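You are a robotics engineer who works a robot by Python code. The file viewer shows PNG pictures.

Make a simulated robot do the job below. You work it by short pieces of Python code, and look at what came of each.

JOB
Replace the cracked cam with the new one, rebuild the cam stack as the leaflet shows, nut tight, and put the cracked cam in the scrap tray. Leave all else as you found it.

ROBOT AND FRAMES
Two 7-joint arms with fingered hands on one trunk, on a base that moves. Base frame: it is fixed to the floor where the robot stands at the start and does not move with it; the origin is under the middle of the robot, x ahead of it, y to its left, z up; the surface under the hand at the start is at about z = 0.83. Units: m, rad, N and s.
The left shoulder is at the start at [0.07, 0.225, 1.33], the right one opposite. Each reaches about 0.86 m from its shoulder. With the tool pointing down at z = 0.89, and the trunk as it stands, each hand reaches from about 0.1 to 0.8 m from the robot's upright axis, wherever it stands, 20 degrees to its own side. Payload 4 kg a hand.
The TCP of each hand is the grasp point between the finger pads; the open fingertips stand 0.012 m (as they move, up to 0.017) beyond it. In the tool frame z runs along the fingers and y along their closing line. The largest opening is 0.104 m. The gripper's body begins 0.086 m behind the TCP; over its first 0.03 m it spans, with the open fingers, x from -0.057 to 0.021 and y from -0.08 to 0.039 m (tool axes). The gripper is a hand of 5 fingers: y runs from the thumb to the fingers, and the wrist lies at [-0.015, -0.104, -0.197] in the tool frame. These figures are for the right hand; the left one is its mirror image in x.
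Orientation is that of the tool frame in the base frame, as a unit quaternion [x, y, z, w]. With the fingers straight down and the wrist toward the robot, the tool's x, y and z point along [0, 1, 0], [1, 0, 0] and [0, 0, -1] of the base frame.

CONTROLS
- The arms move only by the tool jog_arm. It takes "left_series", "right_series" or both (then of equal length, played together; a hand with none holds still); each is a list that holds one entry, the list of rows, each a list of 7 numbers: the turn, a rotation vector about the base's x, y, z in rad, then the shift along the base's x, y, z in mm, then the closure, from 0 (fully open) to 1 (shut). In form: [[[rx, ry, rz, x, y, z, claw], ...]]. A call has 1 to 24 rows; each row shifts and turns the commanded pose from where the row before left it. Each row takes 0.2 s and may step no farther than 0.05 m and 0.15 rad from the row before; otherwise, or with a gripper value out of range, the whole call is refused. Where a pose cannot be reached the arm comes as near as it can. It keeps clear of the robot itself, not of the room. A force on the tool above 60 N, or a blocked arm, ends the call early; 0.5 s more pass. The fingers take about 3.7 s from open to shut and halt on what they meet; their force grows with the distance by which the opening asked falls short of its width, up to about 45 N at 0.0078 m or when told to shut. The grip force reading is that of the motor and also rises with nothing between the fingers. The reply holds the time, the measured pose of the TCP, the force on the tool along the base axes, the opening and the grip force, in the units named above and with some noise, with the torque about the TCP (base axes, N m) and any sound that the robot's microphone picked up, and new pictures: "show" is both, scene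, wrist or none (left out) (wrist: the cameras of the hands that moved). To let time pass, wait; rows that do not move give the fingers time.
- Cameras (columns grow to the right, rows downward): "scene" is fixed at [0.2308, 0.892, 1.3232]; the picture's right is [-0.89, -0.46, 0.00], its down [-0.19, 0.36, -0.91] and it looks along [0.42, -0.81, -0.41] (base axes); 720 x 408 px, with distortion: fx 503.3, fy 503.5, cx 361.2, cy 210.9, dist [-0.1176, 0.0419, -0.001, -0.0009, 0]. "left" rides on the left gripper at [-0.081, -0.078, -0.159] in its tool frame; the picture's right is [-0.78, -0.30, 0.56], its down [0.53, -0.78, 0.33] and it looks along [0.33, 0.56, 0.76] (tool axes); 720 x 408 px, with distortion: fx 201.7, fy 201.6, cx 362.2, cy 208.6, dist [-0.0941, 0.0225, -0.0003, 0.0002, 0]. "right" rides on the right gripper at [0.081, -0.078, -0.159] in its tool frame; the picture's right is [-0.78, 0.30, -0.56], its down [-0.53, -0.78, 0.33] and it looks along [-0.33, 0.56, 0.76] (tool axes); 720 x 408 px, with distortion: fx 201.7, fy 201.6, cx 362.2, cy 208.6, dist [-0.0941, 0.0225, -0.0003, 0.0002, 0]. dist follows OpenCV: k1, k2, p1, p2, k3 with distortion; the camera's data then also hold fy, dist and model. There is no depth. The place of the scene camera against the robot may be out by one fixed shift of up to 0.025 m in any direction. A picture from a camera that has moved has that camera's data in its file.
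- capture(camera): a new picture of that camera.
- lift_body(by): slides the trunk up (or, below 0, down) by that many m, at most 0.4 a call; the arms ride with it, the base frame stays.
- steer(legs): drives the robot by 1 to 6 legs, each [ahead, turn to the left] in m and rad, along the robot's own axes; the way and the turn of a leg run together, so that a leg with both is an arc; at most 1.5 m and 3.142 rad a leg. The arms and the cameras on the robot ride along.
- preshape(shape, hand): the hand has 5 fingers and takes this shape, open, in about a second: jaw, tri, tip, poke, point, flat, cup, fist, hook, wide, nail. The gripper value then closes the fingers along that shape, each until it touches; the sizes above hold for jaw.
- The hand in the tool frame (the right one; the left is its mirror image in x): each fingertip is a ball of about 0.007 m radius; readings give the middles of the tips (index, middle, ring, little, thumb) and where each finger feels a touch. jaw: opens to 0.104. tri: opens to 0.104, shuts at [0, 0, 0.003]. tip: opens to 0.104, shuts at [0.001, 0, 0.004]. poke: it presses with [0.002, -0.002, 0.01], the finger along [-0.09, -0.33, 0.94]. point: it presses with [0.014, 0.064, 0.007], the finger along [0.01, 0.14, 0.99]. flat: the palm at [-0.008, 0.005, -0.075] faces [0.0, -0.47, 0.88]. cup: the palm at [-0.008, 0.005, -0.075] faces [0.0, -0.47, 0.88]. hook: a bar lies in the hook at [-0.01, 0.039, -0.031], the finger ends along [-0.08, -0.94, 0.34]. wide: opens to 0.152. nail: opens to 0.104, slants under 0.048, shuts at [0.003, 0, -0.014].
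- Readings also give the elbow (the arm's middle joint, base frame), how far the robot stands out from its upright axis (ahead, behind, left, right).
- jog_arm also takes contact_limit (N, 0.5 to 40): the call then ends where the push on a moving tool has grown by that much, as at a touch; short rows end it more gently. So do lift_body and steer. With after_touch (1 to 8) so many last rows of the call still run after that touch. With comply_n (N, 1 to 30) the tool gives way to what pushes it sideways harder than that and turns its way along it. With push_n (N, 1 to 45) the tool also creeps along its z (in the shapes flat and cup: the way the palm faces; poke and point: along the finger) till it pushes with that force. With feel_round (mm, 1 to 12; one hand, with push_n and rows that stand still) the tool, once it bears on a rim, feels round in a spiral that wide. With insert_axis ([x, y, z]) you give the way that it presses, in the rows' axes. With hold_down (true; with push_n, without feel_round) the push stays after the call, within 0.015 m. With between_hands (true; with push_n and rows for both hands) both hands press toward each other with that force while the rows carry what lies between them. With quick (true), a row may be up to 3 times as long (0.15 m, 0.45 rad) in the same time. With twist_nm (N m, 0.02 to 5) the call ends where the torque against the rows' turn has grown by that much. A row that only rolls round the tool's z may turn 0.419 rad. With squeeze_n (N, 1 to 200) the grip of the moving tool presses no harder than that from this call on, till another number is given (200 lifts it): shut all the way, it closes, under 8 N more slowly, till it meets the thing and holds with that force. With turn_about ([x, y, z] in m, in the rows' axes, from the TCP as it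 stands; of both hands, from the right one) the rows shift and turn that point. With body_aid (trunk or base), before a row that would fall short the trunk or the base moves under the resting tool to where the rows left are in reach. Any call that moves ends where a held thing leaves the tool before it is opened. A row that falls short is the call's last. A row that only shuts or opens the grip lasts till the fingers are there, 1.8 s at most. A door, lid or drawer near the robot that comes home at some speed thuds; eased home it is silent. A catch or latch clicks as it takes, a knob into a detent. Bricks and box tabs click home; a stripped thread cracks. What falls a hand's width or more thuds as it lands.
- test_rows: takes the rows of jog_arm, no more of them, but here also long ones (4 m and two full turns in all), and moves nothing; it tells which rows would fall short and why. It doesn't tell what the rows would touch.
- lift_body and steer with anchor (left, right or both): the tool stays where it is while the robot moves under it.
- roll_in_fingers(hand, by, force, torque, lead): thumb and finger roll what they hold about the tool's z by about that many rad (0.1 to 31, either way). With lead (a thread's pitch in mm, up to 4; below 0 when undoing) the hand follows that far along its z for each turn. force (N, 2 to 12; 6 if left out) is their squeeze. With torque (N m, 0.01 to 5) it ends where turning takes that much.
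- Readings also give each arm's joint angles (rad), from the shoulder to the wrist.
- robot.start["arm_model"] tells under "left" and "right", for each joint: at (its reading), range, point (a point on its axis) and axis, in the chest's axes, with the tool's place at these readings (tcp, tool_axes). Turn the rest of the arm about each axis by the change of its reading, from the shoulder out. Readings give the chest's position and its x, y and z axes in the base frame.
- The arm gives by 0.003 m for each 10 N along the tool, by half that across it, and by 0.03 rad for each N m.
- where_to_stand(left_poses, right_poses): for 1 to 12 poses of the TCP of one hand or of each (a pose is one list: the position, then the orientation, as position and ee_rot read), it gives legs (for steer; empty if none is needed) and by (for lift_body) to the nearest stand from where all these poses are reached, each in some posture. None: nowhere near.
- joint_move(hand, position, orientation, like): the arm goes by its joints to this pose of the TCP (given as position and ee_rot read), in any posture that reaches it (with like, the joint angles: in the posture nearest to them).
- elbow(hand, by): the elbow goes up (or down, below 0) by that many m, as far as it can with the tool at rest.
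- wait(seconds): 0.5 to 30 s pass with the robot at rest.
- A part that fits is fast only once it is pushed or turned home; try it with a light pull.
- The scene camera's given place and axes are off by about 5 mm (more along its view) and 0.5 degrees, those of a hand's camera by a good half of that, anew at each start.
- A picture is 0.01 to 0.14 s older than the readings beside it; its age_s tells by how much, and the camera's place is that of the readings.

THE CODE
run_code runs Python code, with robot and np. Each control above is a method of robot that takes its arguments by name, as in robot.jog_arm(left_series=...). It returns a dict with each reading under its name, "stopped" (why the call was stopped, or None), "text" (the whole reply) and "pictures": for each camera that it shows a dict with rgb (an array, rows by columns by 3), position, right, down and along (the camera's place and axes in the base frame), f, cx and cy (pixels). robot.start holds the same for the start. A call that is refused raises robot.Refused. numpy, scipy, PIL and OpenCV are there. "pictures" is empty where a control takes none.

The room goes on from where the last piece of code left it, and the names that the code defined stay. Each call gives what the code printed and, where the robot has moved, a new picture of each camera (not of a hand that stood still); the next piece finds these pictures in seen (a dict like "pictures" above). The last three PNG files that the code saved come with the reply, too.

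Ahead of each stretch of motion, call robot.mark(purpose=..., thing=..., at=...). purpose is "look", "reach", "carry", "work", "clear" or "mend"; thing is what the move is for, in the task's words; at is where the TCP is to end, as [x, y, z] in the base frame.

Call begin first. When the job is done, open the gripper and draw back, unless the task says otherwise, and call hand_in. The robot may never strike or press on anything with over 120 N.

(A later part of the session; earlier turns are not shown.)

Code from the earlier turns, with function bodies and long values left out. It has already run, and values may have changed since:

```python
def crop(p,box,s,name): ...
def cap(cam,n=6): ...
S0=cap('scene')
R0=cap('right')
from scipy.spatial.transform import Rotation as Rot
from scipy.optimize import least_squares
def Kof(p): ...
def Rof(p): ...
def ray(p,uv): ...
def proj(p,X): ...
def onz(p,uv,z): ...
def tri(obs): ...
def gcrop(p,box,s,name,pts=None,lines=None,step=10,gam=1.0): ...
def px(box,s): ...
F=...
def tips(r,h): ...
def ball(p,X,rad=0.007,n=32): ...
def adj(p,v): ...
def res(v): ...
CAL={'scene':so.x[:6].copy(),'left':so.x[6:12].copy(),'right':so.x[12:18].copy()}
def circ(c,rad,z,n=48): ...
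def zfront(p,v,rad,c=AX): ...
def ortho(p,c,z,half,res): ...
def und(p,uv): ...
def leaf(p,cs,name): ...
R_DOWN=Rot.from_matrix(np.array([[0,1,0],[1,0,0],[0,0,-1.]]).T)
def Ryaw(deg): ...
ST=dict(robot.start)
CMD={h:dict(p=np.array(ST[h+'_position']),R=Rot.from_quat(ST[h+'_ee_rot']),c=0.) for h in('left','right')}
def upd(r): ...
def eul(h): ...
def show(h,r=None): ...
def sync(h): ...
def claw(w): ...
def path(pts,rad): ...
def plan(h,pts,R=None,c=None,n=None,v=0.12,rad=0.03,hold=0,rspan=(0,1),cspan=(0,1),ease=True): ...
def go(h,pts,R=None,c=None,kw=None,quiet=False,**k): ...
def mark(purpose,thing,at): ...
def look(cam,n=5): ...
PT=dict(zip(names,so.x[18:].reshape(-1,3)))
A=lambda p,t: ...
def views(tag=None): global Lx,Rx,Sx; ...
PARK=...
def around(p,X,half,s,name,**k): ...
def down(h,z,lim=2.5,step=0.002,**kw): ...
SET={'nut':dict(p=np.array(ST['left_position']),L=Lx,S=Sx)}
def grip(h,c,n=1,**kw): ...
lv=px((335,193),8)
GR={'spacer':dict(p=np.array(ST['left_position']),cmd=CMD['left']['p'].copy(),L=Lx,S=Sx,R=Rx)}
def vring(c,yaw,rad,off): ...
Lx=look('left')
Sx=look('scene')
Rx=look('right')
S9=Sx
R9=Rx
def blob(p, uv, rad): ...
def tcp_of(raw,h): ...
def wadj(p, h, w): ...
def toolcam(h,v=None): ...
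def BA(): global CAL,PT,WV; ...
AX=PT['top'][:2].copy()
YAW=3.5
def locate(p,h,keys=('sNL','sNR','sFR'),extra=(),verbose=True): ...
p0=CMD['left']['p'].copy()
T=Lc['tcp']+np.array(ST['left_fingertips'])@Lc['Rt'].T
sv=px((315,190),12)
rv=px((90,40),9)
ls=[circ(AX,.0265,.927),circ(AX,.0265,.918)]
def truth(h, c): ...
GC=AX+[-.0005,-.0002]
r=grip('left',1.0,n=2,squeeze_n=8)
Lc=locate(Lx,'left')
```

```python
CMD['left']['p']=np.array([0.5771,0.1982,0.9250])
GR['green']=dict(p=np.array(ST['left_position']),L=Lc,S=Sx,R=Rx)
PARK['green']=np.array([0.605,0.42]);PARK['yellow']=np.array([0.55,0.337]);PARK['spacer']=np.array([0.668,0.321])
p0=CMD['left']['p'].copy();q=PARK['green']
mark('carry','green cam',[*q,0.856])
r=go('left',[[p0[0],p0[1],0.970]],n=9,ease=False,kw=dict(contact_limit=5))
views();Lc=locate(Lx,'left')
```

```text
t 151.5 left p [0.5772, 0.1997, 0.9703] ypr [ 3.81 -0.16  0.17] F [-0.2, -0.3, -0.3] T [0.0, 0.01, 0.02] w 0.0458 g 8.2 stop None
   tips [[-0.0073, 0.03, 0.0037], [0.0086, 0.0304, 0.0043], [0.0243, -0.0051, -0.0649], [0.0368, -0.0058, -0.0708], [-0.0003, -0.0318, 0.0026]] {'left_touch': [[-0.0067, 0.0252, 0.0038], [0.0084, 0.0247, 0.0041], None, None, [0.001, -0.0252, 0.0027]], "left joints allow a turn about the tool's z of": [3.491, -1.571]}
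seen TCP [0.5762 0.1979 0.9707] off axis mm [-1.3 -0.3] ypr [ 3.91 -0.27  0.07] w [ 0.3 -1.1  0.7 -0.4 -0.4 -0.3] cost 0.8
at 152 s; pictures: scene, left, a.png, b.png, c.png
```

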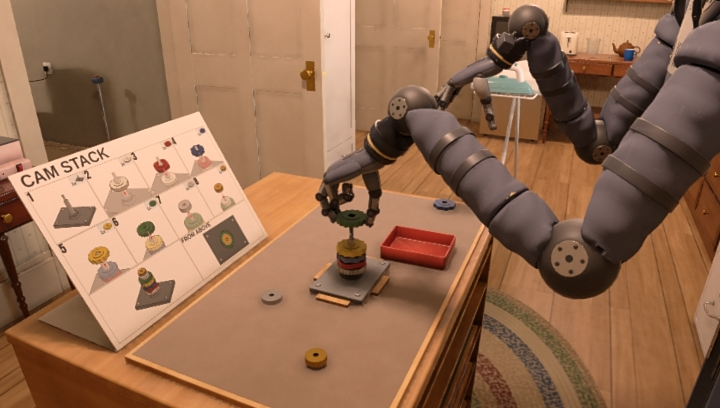

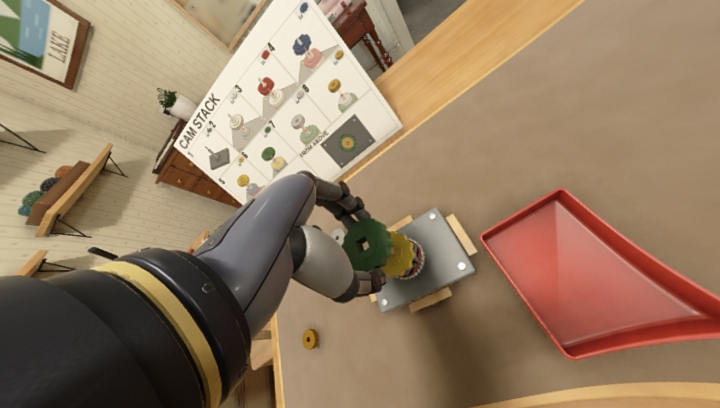

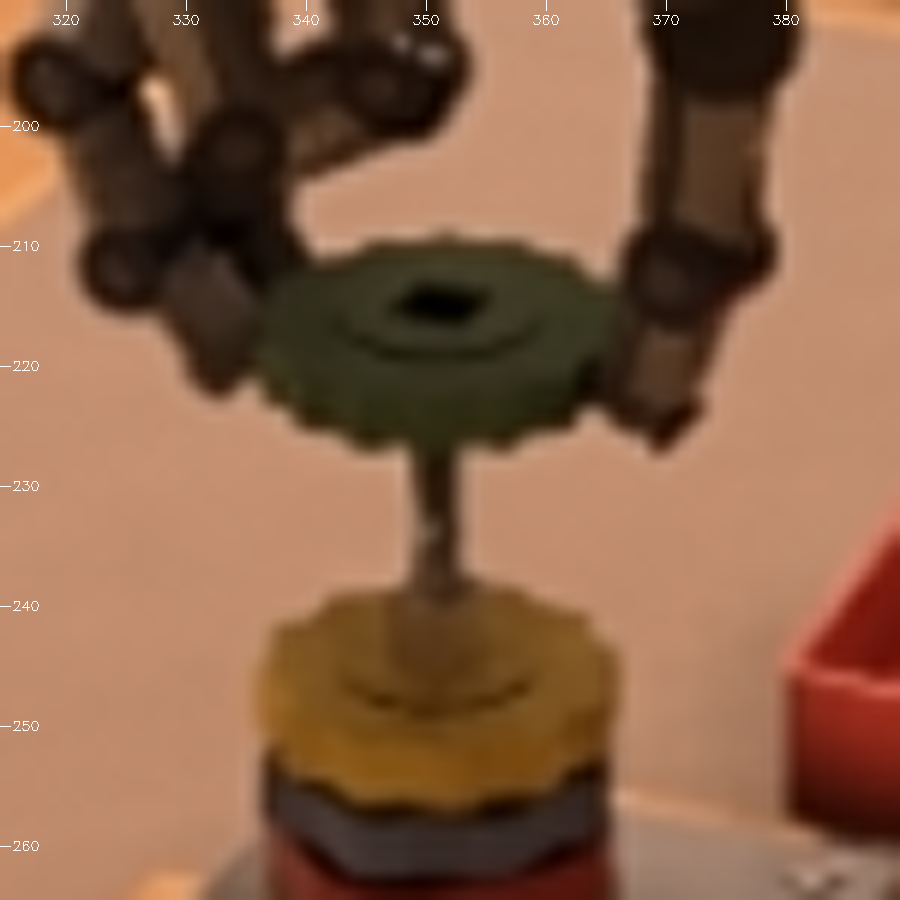

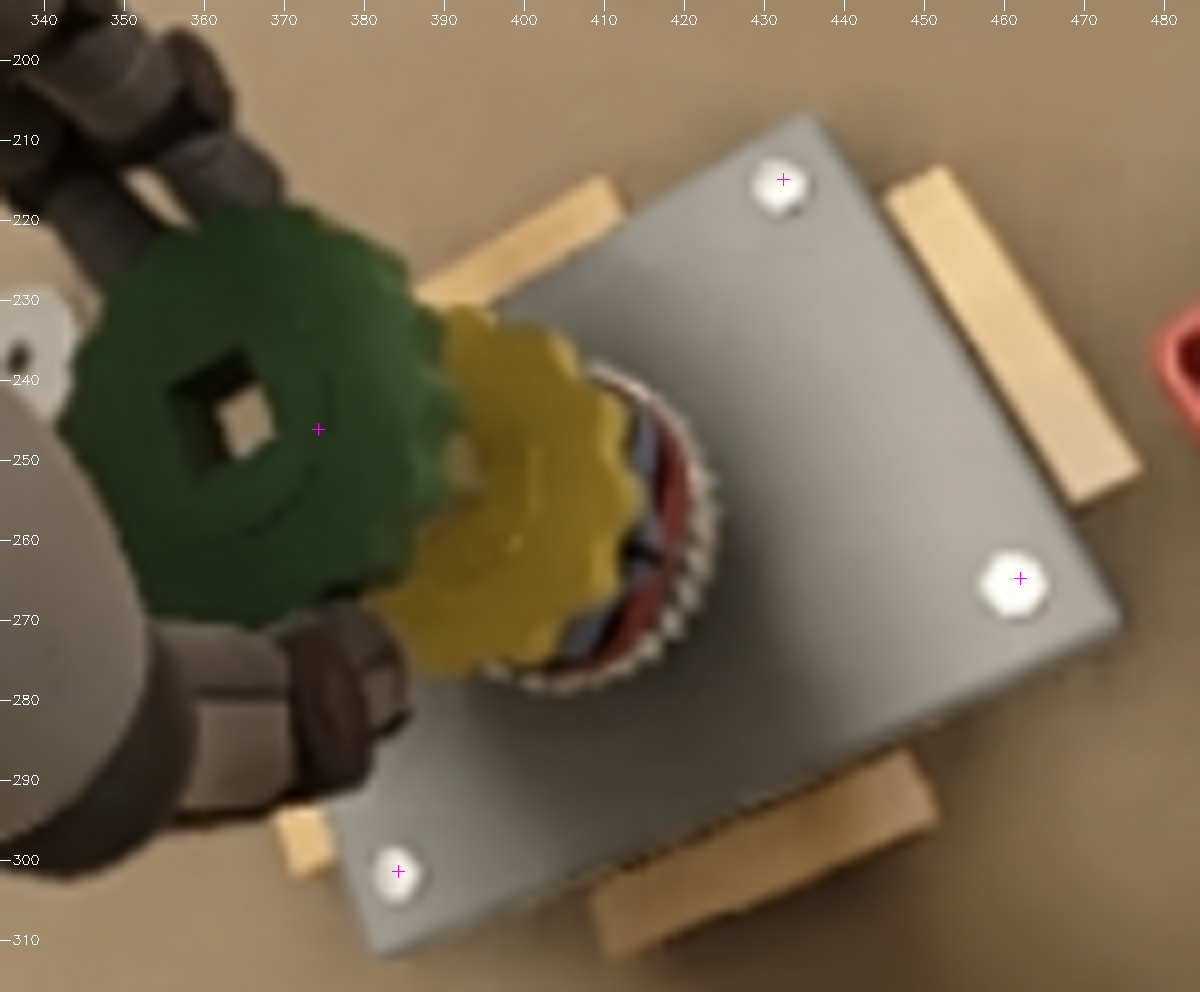

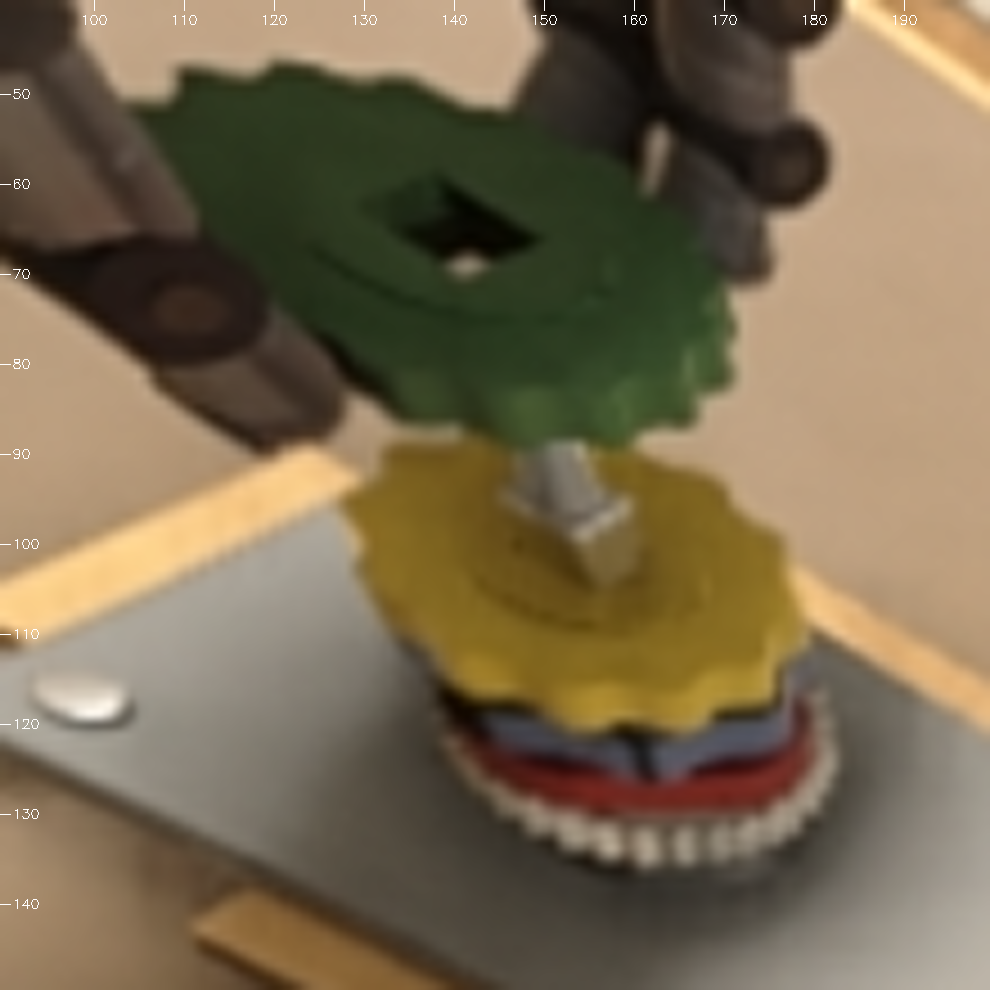

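```python
UP={'green':dict(L=Lc,S=Sx,R=Rx)}
print('spacer',tri([(Lc,lv(18,357)),(A(S9,'scene'),(271,294.5)),(A(R9,'right'),(139.8,58.7))]))
def show(h,r=None):
    r=r or ST
    print('t',r['clock'],h,'p',r[h+'_position'],'ypr',np.round(eul(h),2),'F',r[h+'_force'],'mF',r.get(h+'_mean force'),'T',r[h+'_ft_torque'],'w',r[h+'_width'],'g',r[h+'_grip_force'],'stop',r['stopped'])
    print('   touch',r.get(h+'_touch'),{k:v for k,v in r.items() if k not in robot.start and 'left' not in k and 'right' not in k})
def down(h,z,lim=2.5,step=0.002,**kw):
    p=CMD[h]['p'].copy();R=CMD[h]['R'];n=int(np.clip(np.ceil(abs(p[2]-z)/step),1,24))
    r=go(h,[[p[0],p[1],z]],n=n,ease=False,kw=dict(contact_limit=lim,**kw))
    if r['stopped'] and "row's line" in r['stopped']: CMD[h]['p'][:2]=p[:2];CMD[h]['R']=R
    return r
p0=CMD['left']['p'].copy();q=PARK['green']
r=go('left',[[p0[0],p0[1],0.99],[*q,0.96],[*q,0.864]],rad=[0.02,0.08],n=15)
if not r['stopped']: r=down('left',0.85)
Sx=look('scene');Lx=look('left')
fa=around(Sx,ST['left_position'],45,10,'a.png');fb=around(Lx,ST['left_position'],45,10,'b.png')
```

```text
spacer (array([0.67103874, 0.3147538 , 0.85166561]), [array([ 0.04, -0.07]), array([0.01, 0.02]), array([-0.12, -0.06])])
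t 154.9 left p [0.6059, 0.4212, 0.8633] ypr [ 3.81 -0.08  0.08] F [-0.4, 0.3, -1.0] mF None T [-0.01, -0.01, -0.01] w 0.0458 g 8.0 stop None
   touch [[-0.0063, 0.0244, 0.0043], [0.0083, 0.0248, 0.0042], None, None, [0.0013, -0.0259, 0.0029]] {}
t 156.9 left p [0.6053, 0.4213, 0.8543] ypr [ 3.81 -0.08  0.08] F [0.6, -0.2, 0.5] mF None T [0.03, 0.02, -0.04] w 0.0459 g 8.1 stop stopped in row 7 (left hand): the force on the tool changed by as much as was asked; the commanded pose now lies on the row's line, as far along as the tool got
   touch [[-0.0057, 0.0235, 0.0043], [0.0079, 0.0255, 0.0038], None, None, [0.0011, -0.0264, 0.0027]] {}
at 157 s; pictures: scene, left, a.png, b.png
```

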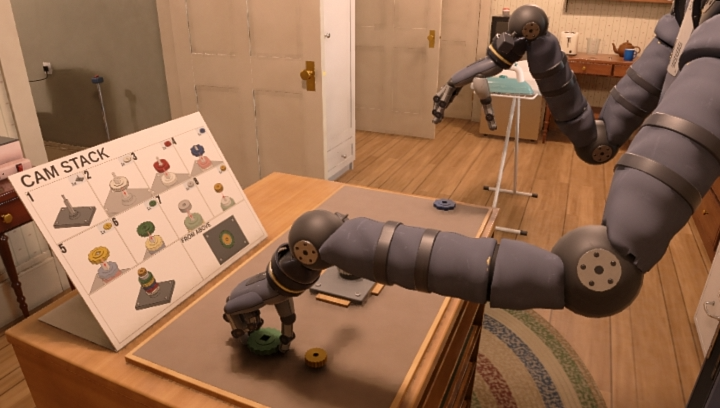

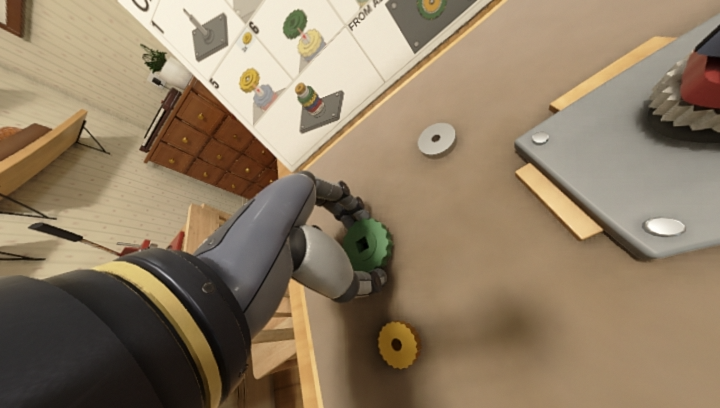

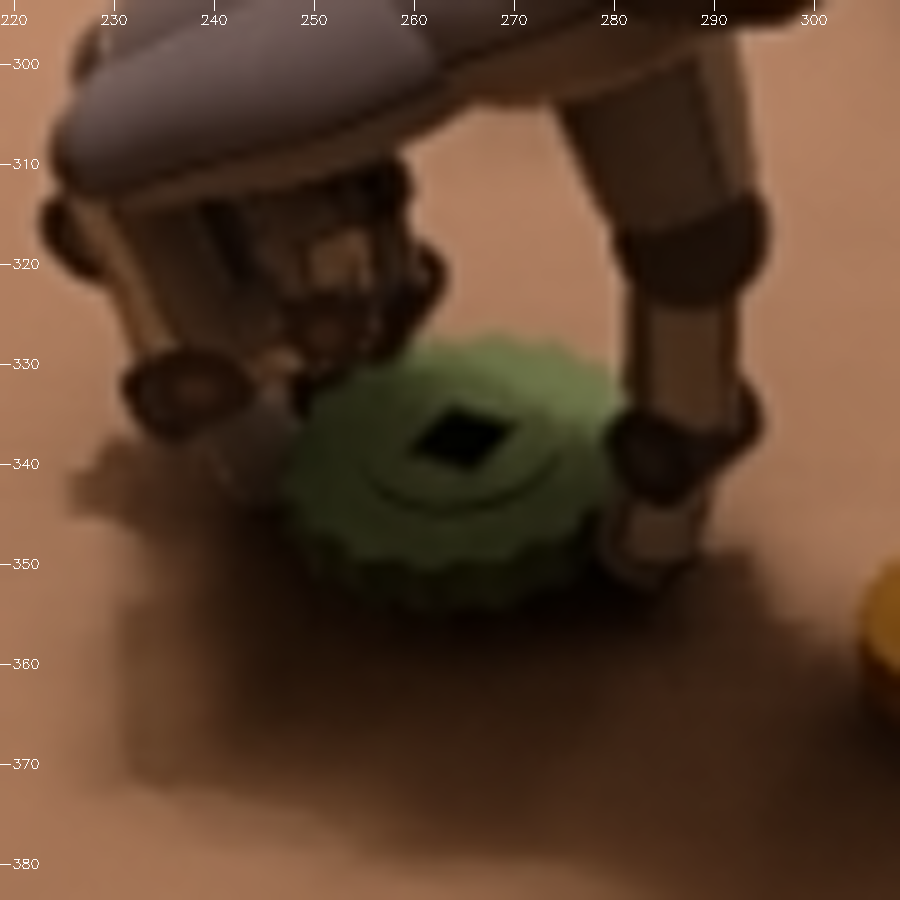

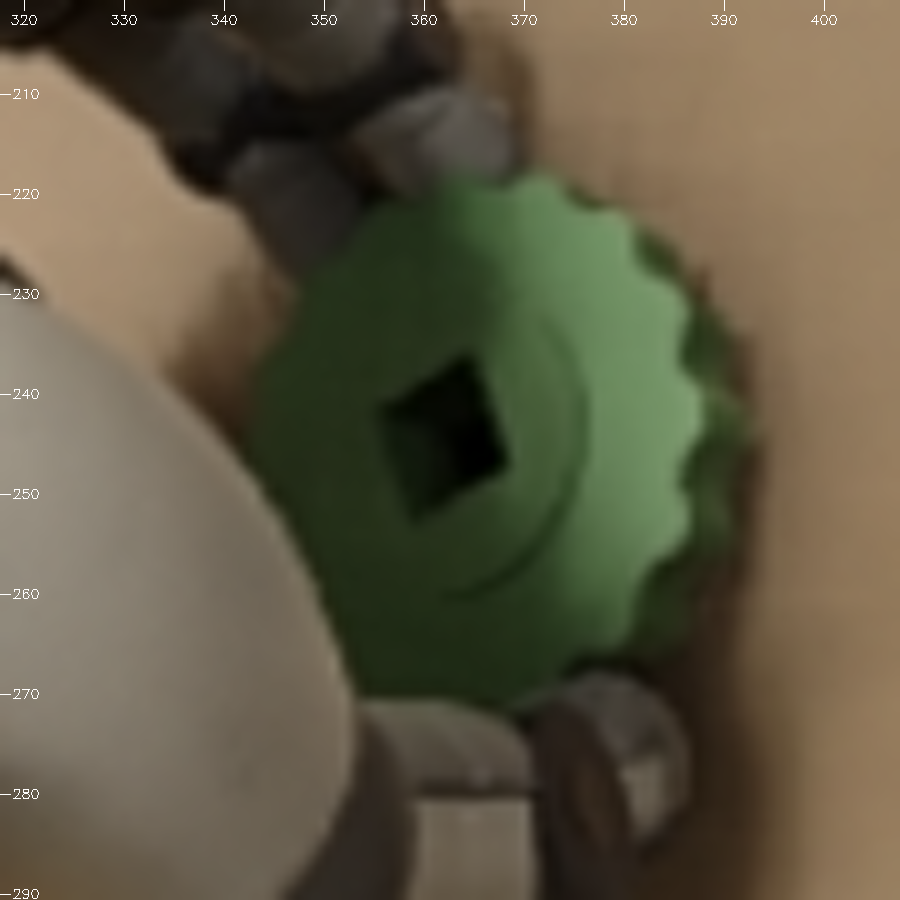

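```python
SET['green']=dict(p=np.array(ST['left_position']),cmd=CMD['left']['p'].copy(),L=Lx,S=Sx)
ZM=0.8438
mark('clear','green cam',CMD['left']['p'])
r=grip('left',claw(0.064))
SET['green']['L2']=look('left')
p0=CMD['left']['p'].copy()
mark('reach','yellow cam',[*GC,0.9135])
r=go('left',[[p0[0],p0[1],0.97],[*GC,1.01],[*GC,0.9135]],Ryaw(YAW),rad=[0.08,0.04],n=19,hold=2)
views();Lc=locate(Lx,'left',keys=('sNR','sFR'))
```

```text
t 158.4 left p [0.6052, 0.4213, 0.8542] ypr [ 3.81 -0.16  0.17] F [-0.5, -0.1, 0.8] mF [-0.09, -0.04, 0.4] T [0.01, -0.02, 0.01] w 0.0655 g 0.1 stop None
   touch [None, [0.0129, 0.0395, 0.0115], None, None, None] {}
t 162.8 left p [0.5773, 0.1989, 0.9132] ypr [ 3.81 -0.08  0.08] F [-0.2, 0.3, 0.1] mF [0.1, 0.17, 0.16] T [-0.03, -0.01, 0.01] w 0.0651 g 0.0 stop None
   touch None {}
seen TCP [0.5773 0.1987 0.9134] off axis mm [-0.2  0.5] ypr [ 4.05 -0.2   0.03] w [-0.  -0.4  0.3 -0.1 -0.1  0.7] cost 0.1
at 163 s; pictures: scene, left, a.png, b.png, c.png
```

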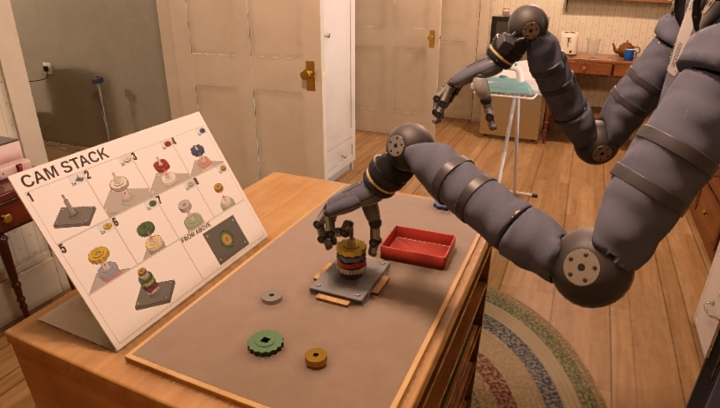

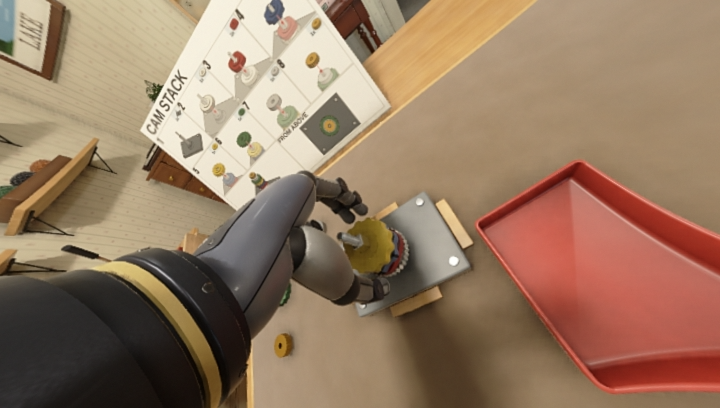

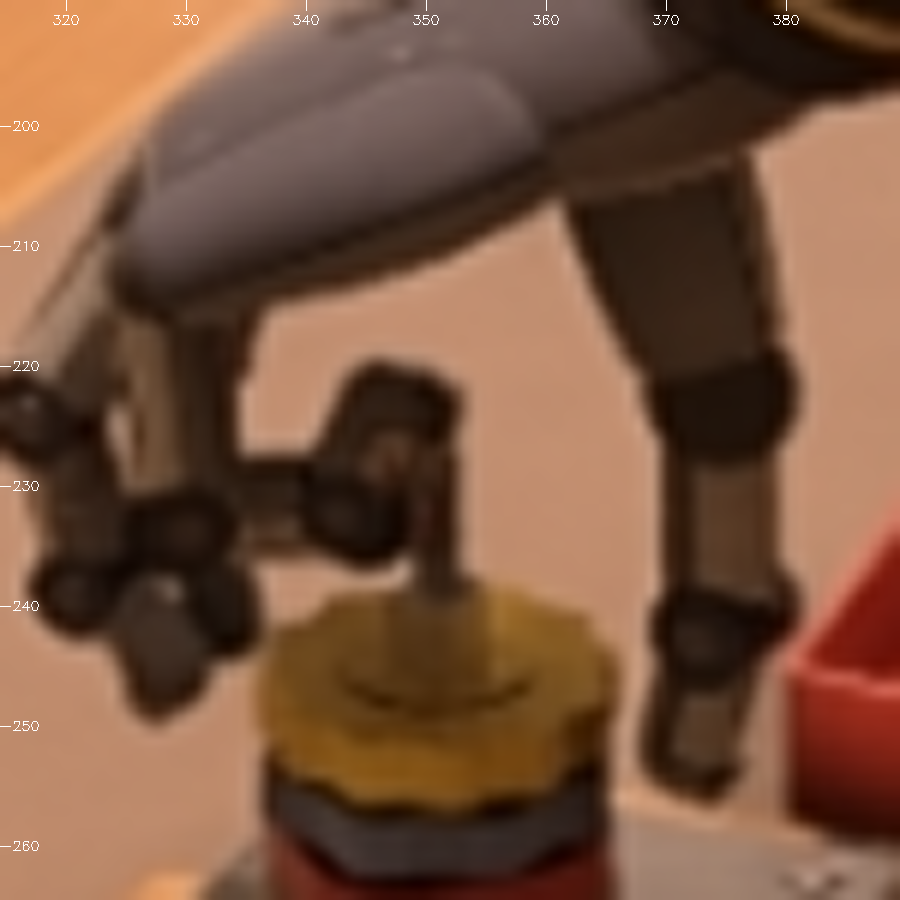

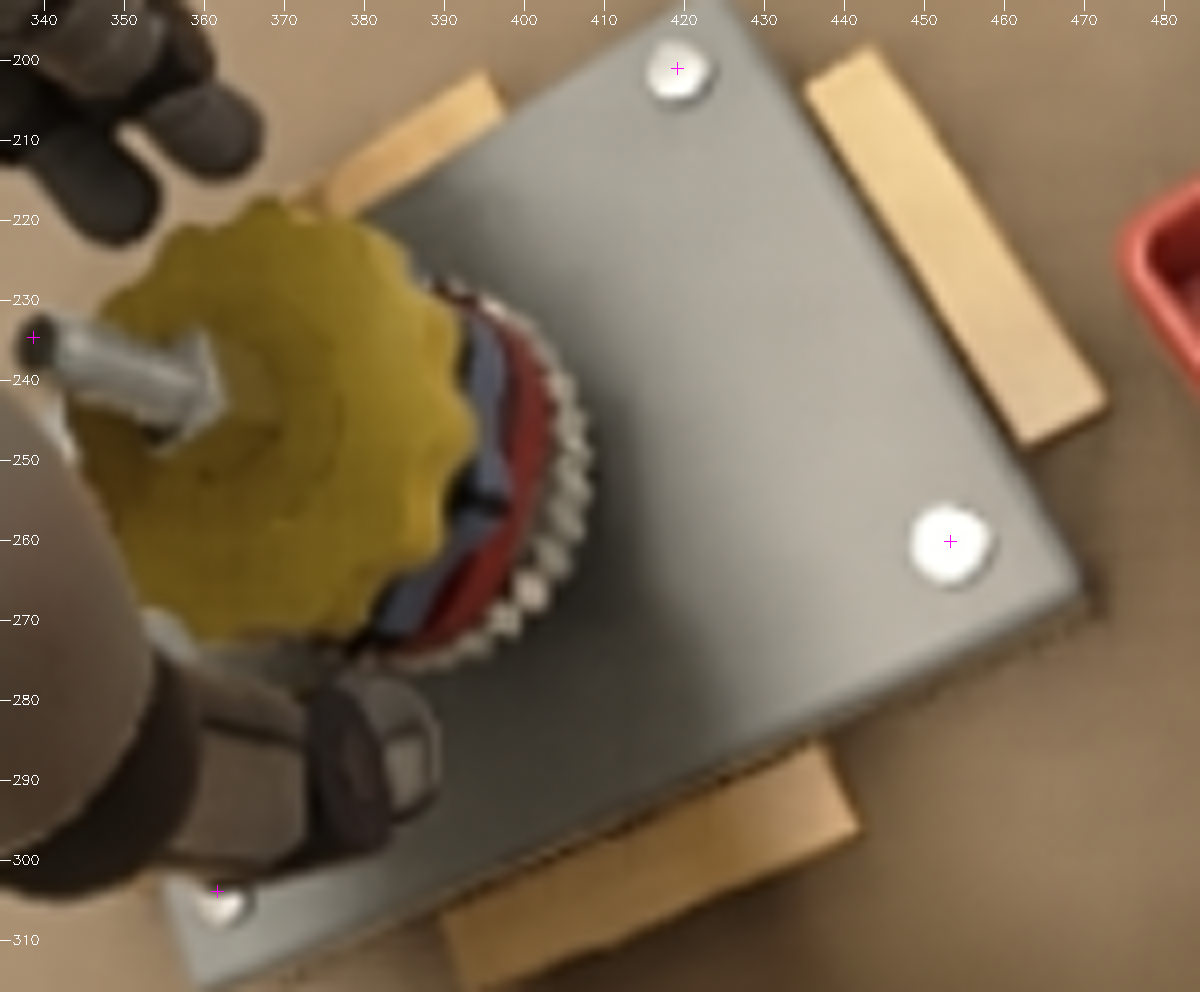

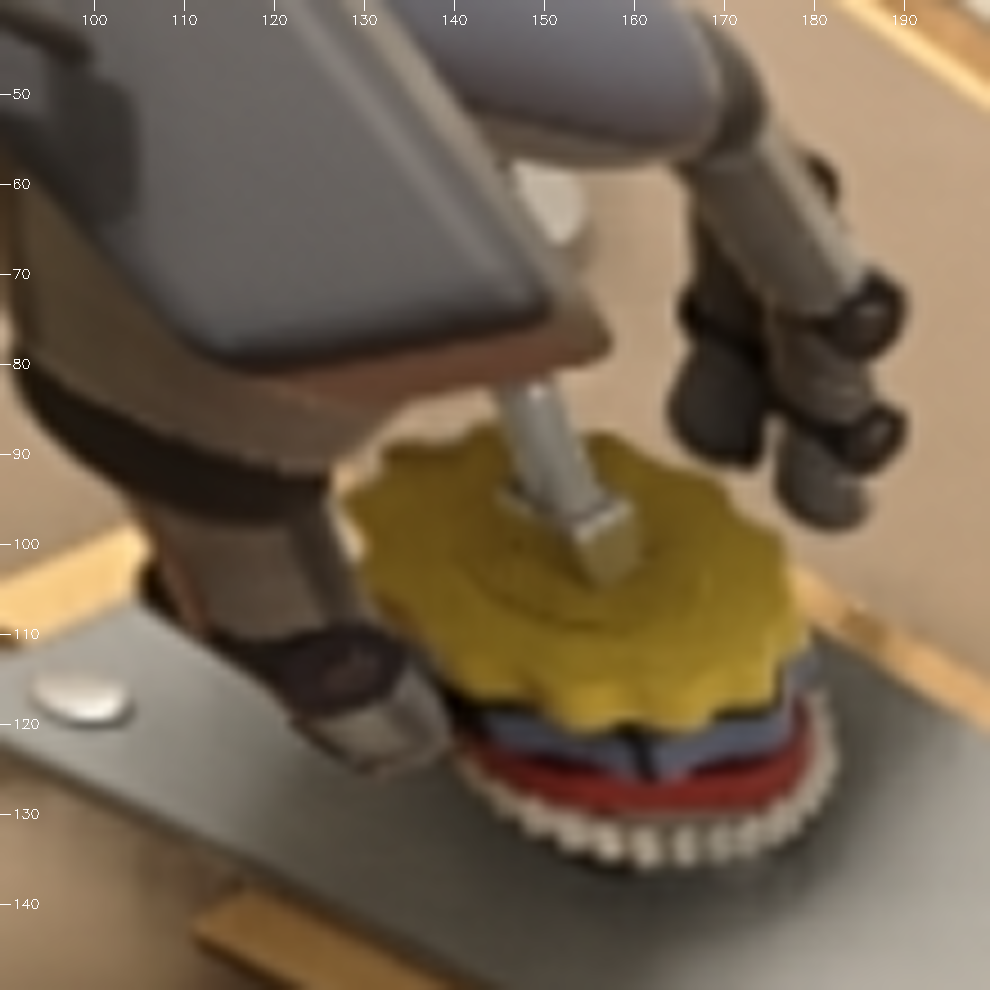

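```python
r=grip('left',1.0,n=2,squeeze_n=8)
def held3(r,h): 
    t=r.get(h+'_touch');return t is not None and all(t[i] is not None for i in(0,1,4))
assert held3(r,'left')
Lx=look('left');Lc=locate(Lx,'left');GR['yellow']=dict(p=np.array(ST['left_position']),L=Lc)
p0=CMD['left']['p'].copy();q=PARK['yellow']
mark('carry','yellow cam',[*q,0.855])
r=go('left',[[p0[0],p0[1],0.970]],n=11,ease=False,kw=dict(contact_limit=5))
views();Lc=locate(Lx,'left')
```

```text
t 164.7 left p [0.5774, 0.199, 0.9133] ypr [ 3.81 -0.08  0.08] F [-0.7, 0.3, 0.2] mF [0.32, -0.04, -0.14] T [0.0, 0.02, -0.02] w 0.046 g 8.4 stop None
   touch [[-0.0084, 0.0248, 0.0045], [0.0083, 0.0233, 0.0036], None, None, [-0.0002, -0.027, 0.0034]] {}
seen TCP [0.5778 0.1989 0.9126] off axis mm [0.3 0.7] ypr [ 4.01 -0.27 -0.02] w [ 0.3 -0.3 -0.6 -0.7 -1.1 -0. ] cost 1.2
t 167.3 left p [0.5769, 0.1995, 0.969] ypr [ 3.81 -0.08  0.08] F [0.0, -0.4, -0.3] mF None T [0.0, -0.01, -0.02] w 0.0457 g 7.6 stop None
   touch [[-0.0078, 0.0248, 0.0047], [0.0085, 0.0241, 0.0046], None, None, [0.0001, -0.0266, 0.0027]] {}
seen TCP [0.5765 0.1985 0.9699] off axis mm [-1.1  0.3] ypr [ 3.87 -0.18 -0.  ] w [-0.5 -0.3 -0.6  0.1  0.2  0.3] cost 0.3
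at 167 s; pictures: scene, left, a.png, b.png, c.png
```

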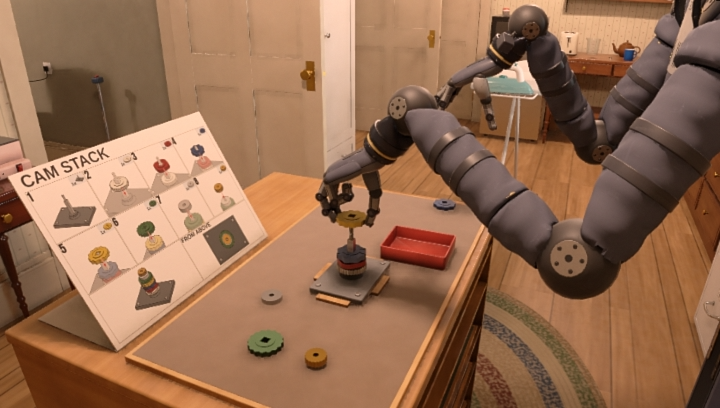

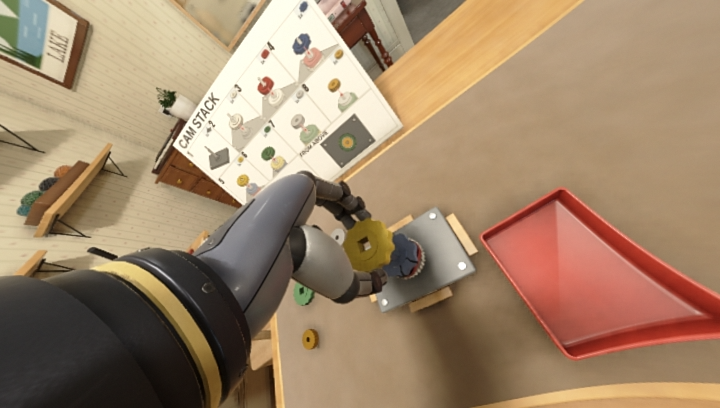

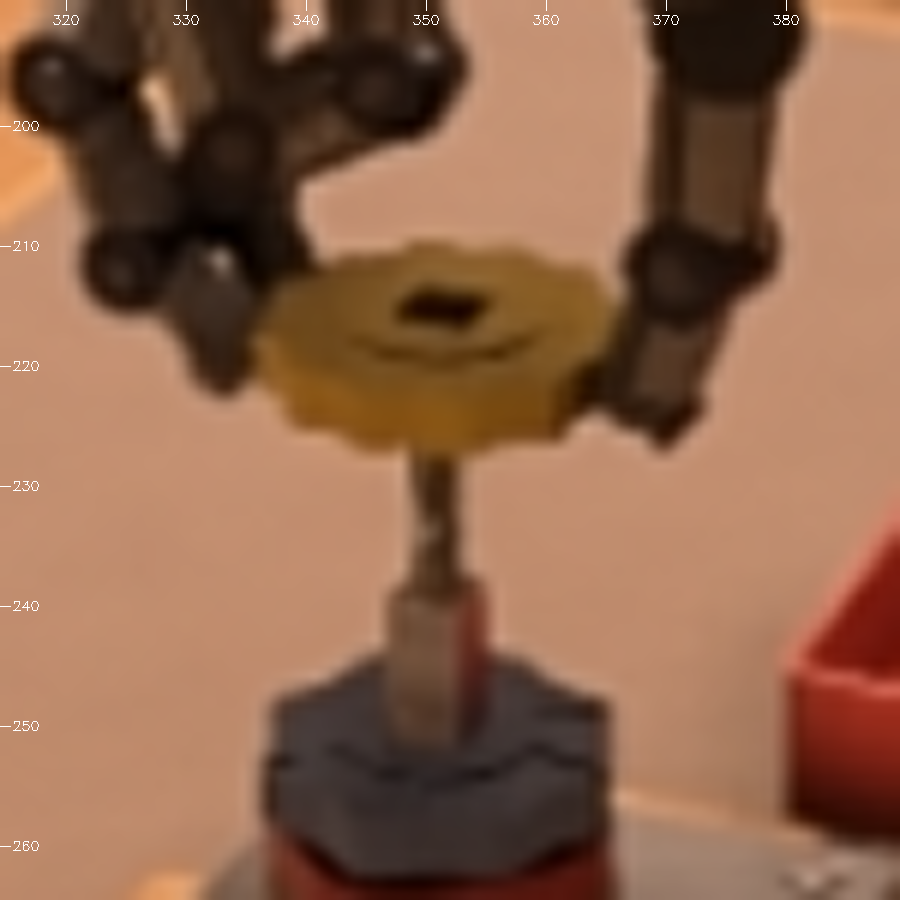

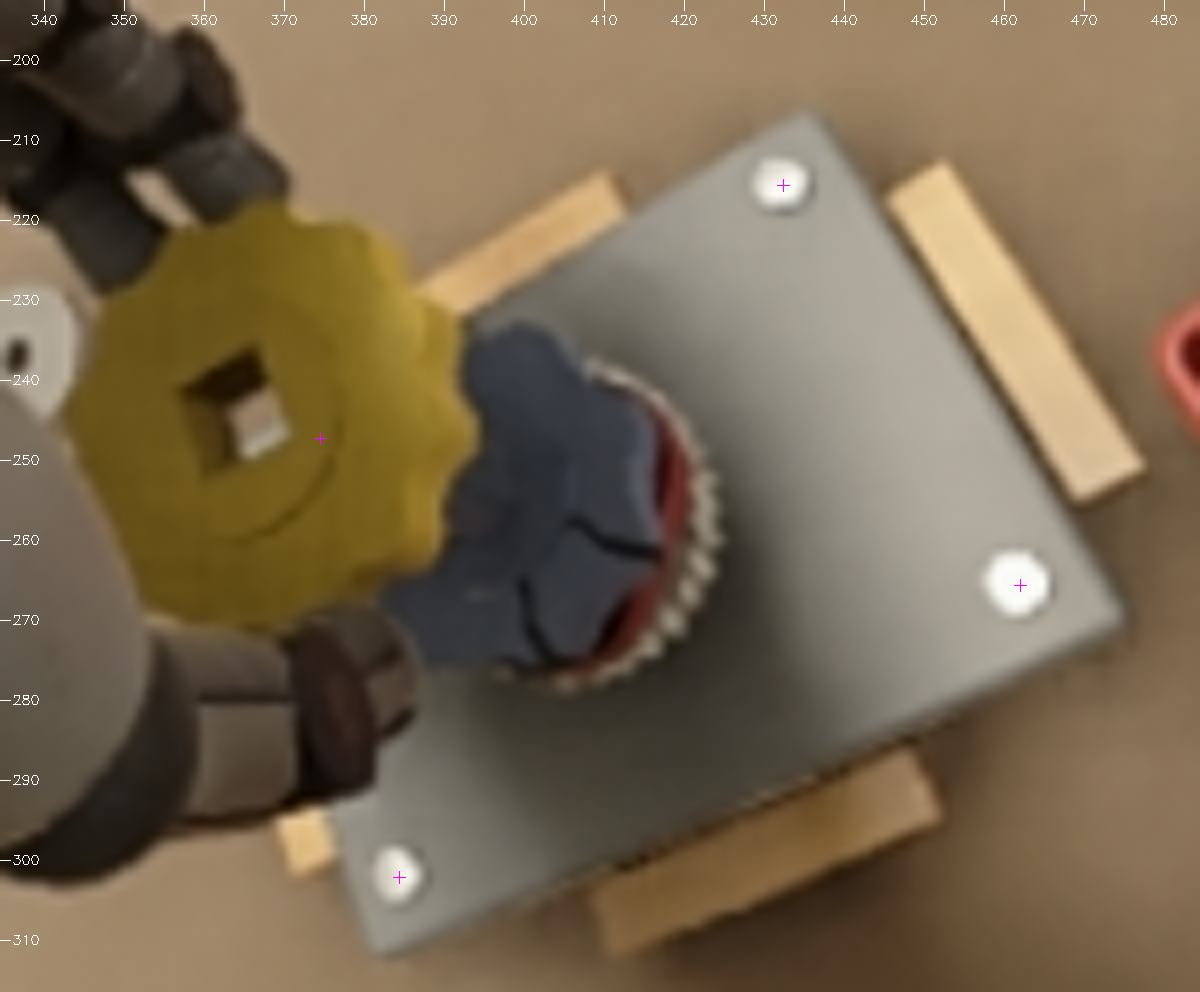

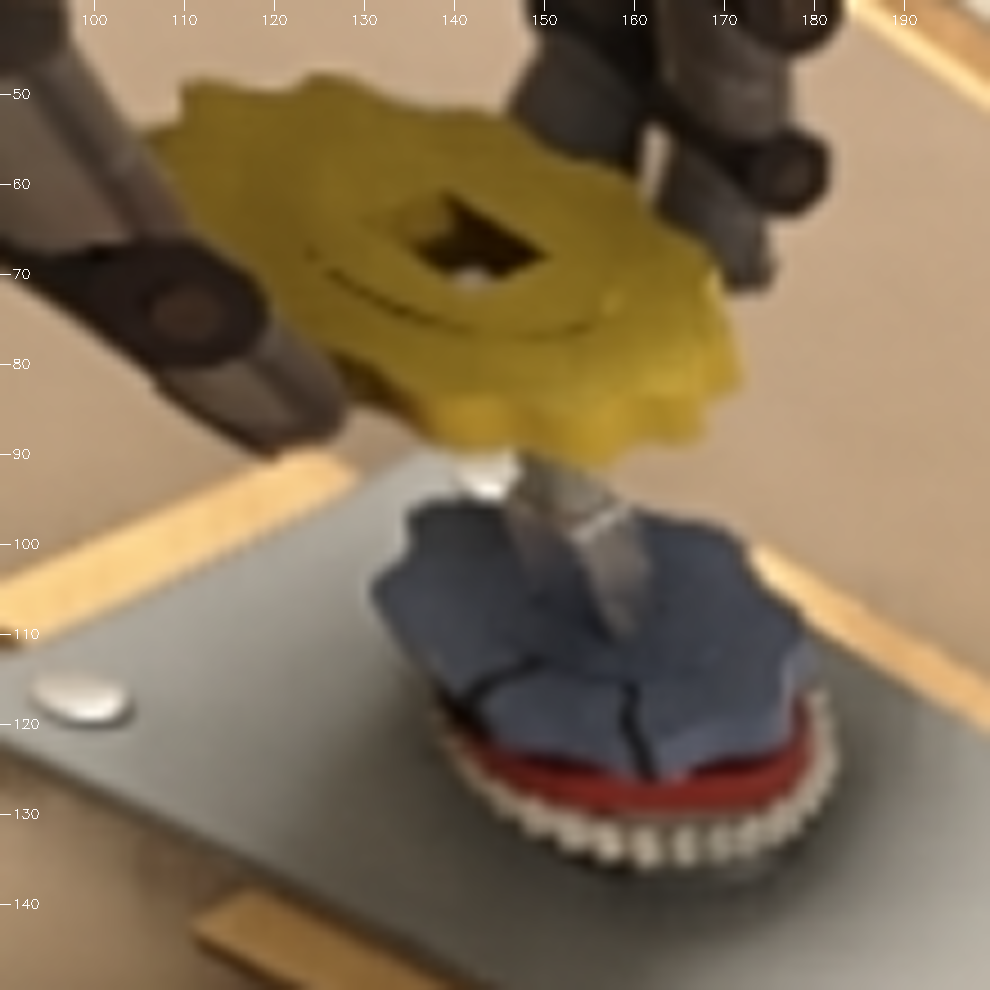

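```python
UP['yellow']=dict(L=Lc,S=Sx,R=Rx)
def vcam(h,p,R):
    c=toolcam(h);q=dict(c);M=R.as_matrix();q['position']=np.array(p)+M@c['position'];q['right'],q['down'],q['along']=(M@Rof(c)).T;return q
for w in([.56,.42,.98],[.57,.40,.99],[.60,.40,.99]):
    c=vcam('left',w,Ryaw(YAW));print(w,c['position'],np.round(proj(c,[[*AX,z] for z in(.89,.93,.95,.98)]+[PT[k] for k in('sNL','sFL','sNR')])).tolist())
def test(h,poses):
    p=CMD[h]['p'];R=CMD[h]['R'];rows=[]
    for q,y in poses:
        R2=Ryaw(y);rows.append([*map(float,(R2*R.inv()).as_rotvec()),*map(float,(np.array(q)-p)*1000),0.3]);p=np.array(q);R=R2
    print(robot.test_rows(**{h+'_series':[rows]})['text'])
NEW=PT['new'][:2]
test('right',[([*NEW,.86],-17),([*NEW,1.0],-17),([.577,.1,1.0],48.5),([.577,.1,.9],48.5),([.507,.05,.87],20)])
for y in (3.5,30,48.5):
    print(robot.where_to_stand(right_poses=[[*AX,z,*Ryaw(y).as_quat()] for z in(.895,1.0)])['text'])
for k in('tFL','tNL','tNR','tFR'):print(k,onz(A(R0,'right'),F[k]['R'],.870),tri([(A(S0,'scene'),F[k]['S']),(A(R0,'right'),F[k]['R'])])[0])
```

```text
[0.56, 0.42, 0.98] [0.48656538 0.33475016 1.13898839] [[580.0, 151.0], [594.0, 125.0], [604.0, 108.0], [627.0, 73.0], [547.0, 219.0], [502.0, 173.0], [683.0, 154.0]]
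[0.57, 0.4, 0.99] [0.49656538 0.31475016 1.14898839] [[564.0, 173.0], [574.0, 153.0], [581.0, 139.0], [595.0, 114.0], [533.0, 237.0], [493.0, 189.0], [653.0, 179.0]]
[0.6, 0.4, 0.99] [0.52656538 0.31475016 1.14898839] [[587.0, 195.0], [604.0, 176.0], [615.0, 164.0], [641.0, 139.0], [551.0, 260.0], [506.0, 207.0], [698.0, 203.0]]
every row is in reach
right fingertips at the last pose, as now bent (base frame): [[0.559, 0.075, 0.867], [0.566, 0.059, 0.866], [0.571, 0.043, 0.87], [0.575, 0.028, 0.889], [0.451, 0.029, 0.868]]
legs: [[0.0, 0.785], [0.1061, 0.0], [0.0, -0.785]]
by: -0.1
legs: [[0.0, 0.785], [0.1061, 0.0], [0.0, -0.785]]
by: 0.0
legs: [[0.0, 0.785], [0.1061, 0.0], [0.0, -0.785]]
by: 0.0
tFL [0.56550559 0.10347956 0.87      ] [0.56385187 0.10253246 0.87200305]
tNL [0.4386851  0.09133932 0.87      ] [0.43771583 0.09023522 0.87279482]
tNR [ 0.44653781 -0.0050355   0.87      ] [ 0.44664345 -0.00517425  0.8732729 ]
tFR [0.57425466 0.00872124 0.87      ] [0.57252182 0.0083314  0.87309694]
at 167 s; pictures: scene
```

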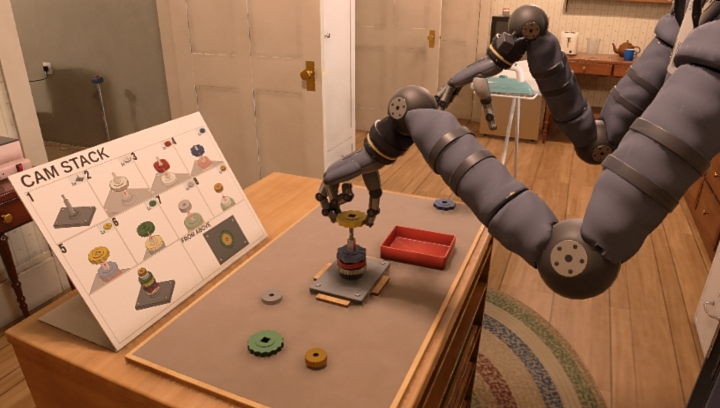

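```python
def rows_for(h,poses,c):
    p=CMD[h]['p'];R=CMD[h]['R'];rows=[]
    for q,y in poses:
        R2=Ryaw(y);rows.append([*map(float,(R2*R.inv()).as_rotvec()),*map(float,(np.array(q)-p)*1000),c]);p=np.array(q);R=R2
    return rows
WL=[.58,.41,.99]
for y in(3.5,25,48.5,65):
    pr=[(CMD['right']['p'],0),([*AX,1.0],y),([*AX,.93],y),([*AX,.895],y)]
    print(y,robot.test_rows(left_series=[rows_for('left',[(WL,YAW)]*4,1.)],right_series=[rows_for('right',pr,.3)])['text'])
for y in(-17,-40,-62):
    pl=[(CMD['left']['p'],YAW),([.507,.05,1.0],-20),([*NEW,.95],y),([*NEW,.853],y)]
    print('L',y,robot.test_rows(left_series=[rows_for('left',pl,1.)],right_series=[rows_for('right',[([.42,-.42,1.07],0)]*4,.3)])['text'])
```

```text
3.5 right hand would fall short: row 4 (row 4: the arm would meet the robot's body; short by 0.036 m and 0.0 rad; the last pose is in reach with the trunk moved by -0.3 m; with body_aid the robot looks for a place from which the rows are in reach)
left fingertips at the last pose, as now bent (base frame): [[0.61, 0.404, 0.985], [0.608, 0.422, 0.985], [0.574, 0.436, 1.055], [0.572, 0.448, 1.059], [0.548, 0.409, 0.986]]
right fingertips at the last pose, as now bent (base frame): [[0.634, 0.207, 0.892], [0.637, 0.19, 0.891], [0.638, 0.173, 0.895], [0.636, 0.158, 0.914], [0.518, 0.194, 0.893]]
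25 every row is in reach
left fingertips at the last pose, as now bent (base frame): [[0.61, 0.404, 0.985], [0.608, 0.422, 0.985], [0.574, 0.436, 1.055], [0.572, 0.448, 1.059], [0.548, 0.409, 0.986]]
right fingertips at the last pose, as now bent (base frame): [[0.627, 0.227, 0.892], [0.635, 0.212, 0.891], [0.642, 0.197, 0.895], [0.647, 0.183, 0.914], [0.523, 0.172, 0.893]]
48.5 every row is in reach
left fingertips at the last pose, as now bent (base frame): [[0.61, 0.404, 0.985], [0.608, 0.422, 0.985], [0.574, 0.436, 1.055], [0.572, 0.448, 1.059], [0.548, 0.409, 0.986]]
right fingertips at the last pose, as now bent (base frame): [[0.611, 0.245, 0.892], [0.624, 0.234, 0.891], [0.637, 0.223, 0.895], [0.647, 0.212, 0.914], [0.538, 0.153, 0.893]]
65 every row is in reach
left fingertips at the last pose, as now bent (base frame): [[0.61, 0.404, 0.985], [0.608, 0.422, 0.985], [0.574, 0.436, 1.055], [0.572, 0.448, 1.059], [0.548, 0.409, 0.986]]
right fingertips at the last pose, as now bent (base frame): [[0.596, 0.252, 0.892], [0.612, 0.246, 0.891], [0.627, 0.239, 0.895], [0.64, 0.231, 0.914], [0.552, 0.144, 0.893]]
L -17 every row is in reach
left fingertips at the last pose, as now bent (base frame): [[0.557, -0.209, 0.848], [0.562, -0.192, 0.848], [0.535, -0.168, 0.918], [0.536, -0.155, 0.922], [0.501, -0.183, 0.849]]
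right fingertips at the last pose, as now bent (base frame): [[0.477, -0.415, 1.067], [0.478, -0.432, 1.066], [0.478, -0.449, 1.07], [0.476, -0.464, 1.089], [0.36, -0.421, 1.068]]
L -40 every row is in reach
left fingertips at the last pose, as now bent (base frame): [[0.548, -0.218, 0.848], [0.56, -0.204, 0.848], [0.544, -0.171, 0.918], [0.55, -0.16, 0.922], [0.507, -0.172, 0.849]]
right fingertips at the last pose, as now bent (base frame): [[0.477, -0.415, 1.067], [0.478, -0.432, 1.066], [0.478, -0.449, 1.07], [0.476, -0.464, 1.089], [0.36, -0.421, 1.068]]
L -62 every row is in reach
left fingertips at the last pose, as now bent (base frame): [[0.537, -0.222, 0.848], [0.553, -0.214, 0.848], [0.552, -0.177, 0.918], [0.561, -0.17, 0.922], [0.516, -0.164, 0.849]]
right fingertips at the last pose, as now bent (base frame): [[0.477, -0.415, 1.067], [0.478, -0.432, 1.066], [0.478, -0.449, 1.07], [0.476, -0.464, 1.089], [0.36, -0.421, 1.068]]
at 167 s; pictures: scene
```

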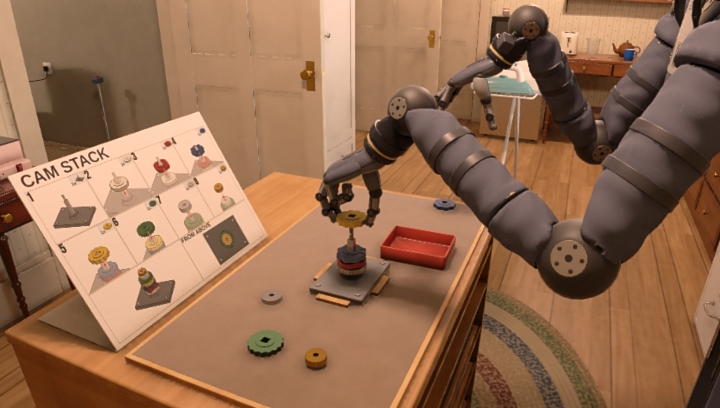

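```python
YR=58.5
for y in(48.5,YR):
    pr=[(CMD['right']['p'],0),([*AX,1.0],y),([*AX,.89],y),([*AX,.87],y),([*AX,.85],y)]
    print(y,robot.test_rows(left_series=[rows_for('left',[(WL,YAW)]*5,1.)],right_series=[rows_for('right',pr,.3)])['text'].split('\n')[0])
def go2(la,ra,n,hold=0,kw=None):
    lr,le=plan('left',n=n,hold=hold,**la);rr,re=plan('right',n=n,hold=hold,**ra)
    r=upd(robot.jog_arm(left_series=[lr],right_series=[rr],**(kw or {})));CMD['left']=le;CMD['right']=re
    if r['stopped']: sync('left');sync('right')
    show('left',r);show('right',r);return r
p0=CMD['left']['p'].copy()
mark('carry','yellow cam',WL)
r=go('left',[[p0[0],p0[1],.99],WL],rad=.03,n=10)
mark('reach','cracked cam',[*AX,0.9015])
r=upd(robot.preshape(shape='tri',hand='right'))
CMD['right']['p']=np.array([0.4779,-0.1094,1.0774])
r=go('right',[[*AX,1.06],[*AX,.965]],Ryaw(YR),claw(.068),rad=.07,n=18,hold=2,rspan=(0,.75))
Sx=look('scene');Lx=look('left');Rx=look('right')
pp=np.array([PT[k] for k in('top','sNL','sNR','sFR','sFL')])
fa=around(Sx,[*AX,.93],40,11,'a.png',pts=pp);fb=around(Lx,[*AX,.92],110,5,'b.png',pts=pp);gcrop(Rx,(235,193,395,333),8,'c.png',pts=pp)
```

```text
48.5 every row is in reach
58.5 every row is in reach
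t 169.8 left p [0.5808, 0.4136, 0.9894] ypr [ 3.81 -0.08  0.08] F [0.6, -0.6, 0.8] mF None T [0.04, 0.01, 0.01] w 0.0457 g 8.3 stop None
   touch [[-0.0068, 0.0239, 0.0048], [0.0078, 0.0246, 0.0048], None, None, [0.0001, -0.0267, 0.003]] {}
t 175.0 right p [0.5778, 0.1984, 0.964] ypr [58.42 -0.08 -0.14] F [-1.2, 0.6, -0.3] mF [-0.37, 0.19, -0.32] T [-0.02, 0.04, 0.01] w 0.0689 g 0.1 stop None
   touch None {}
at 175 s; pictures: scene, right, left, a.png, b.png, c.png
```

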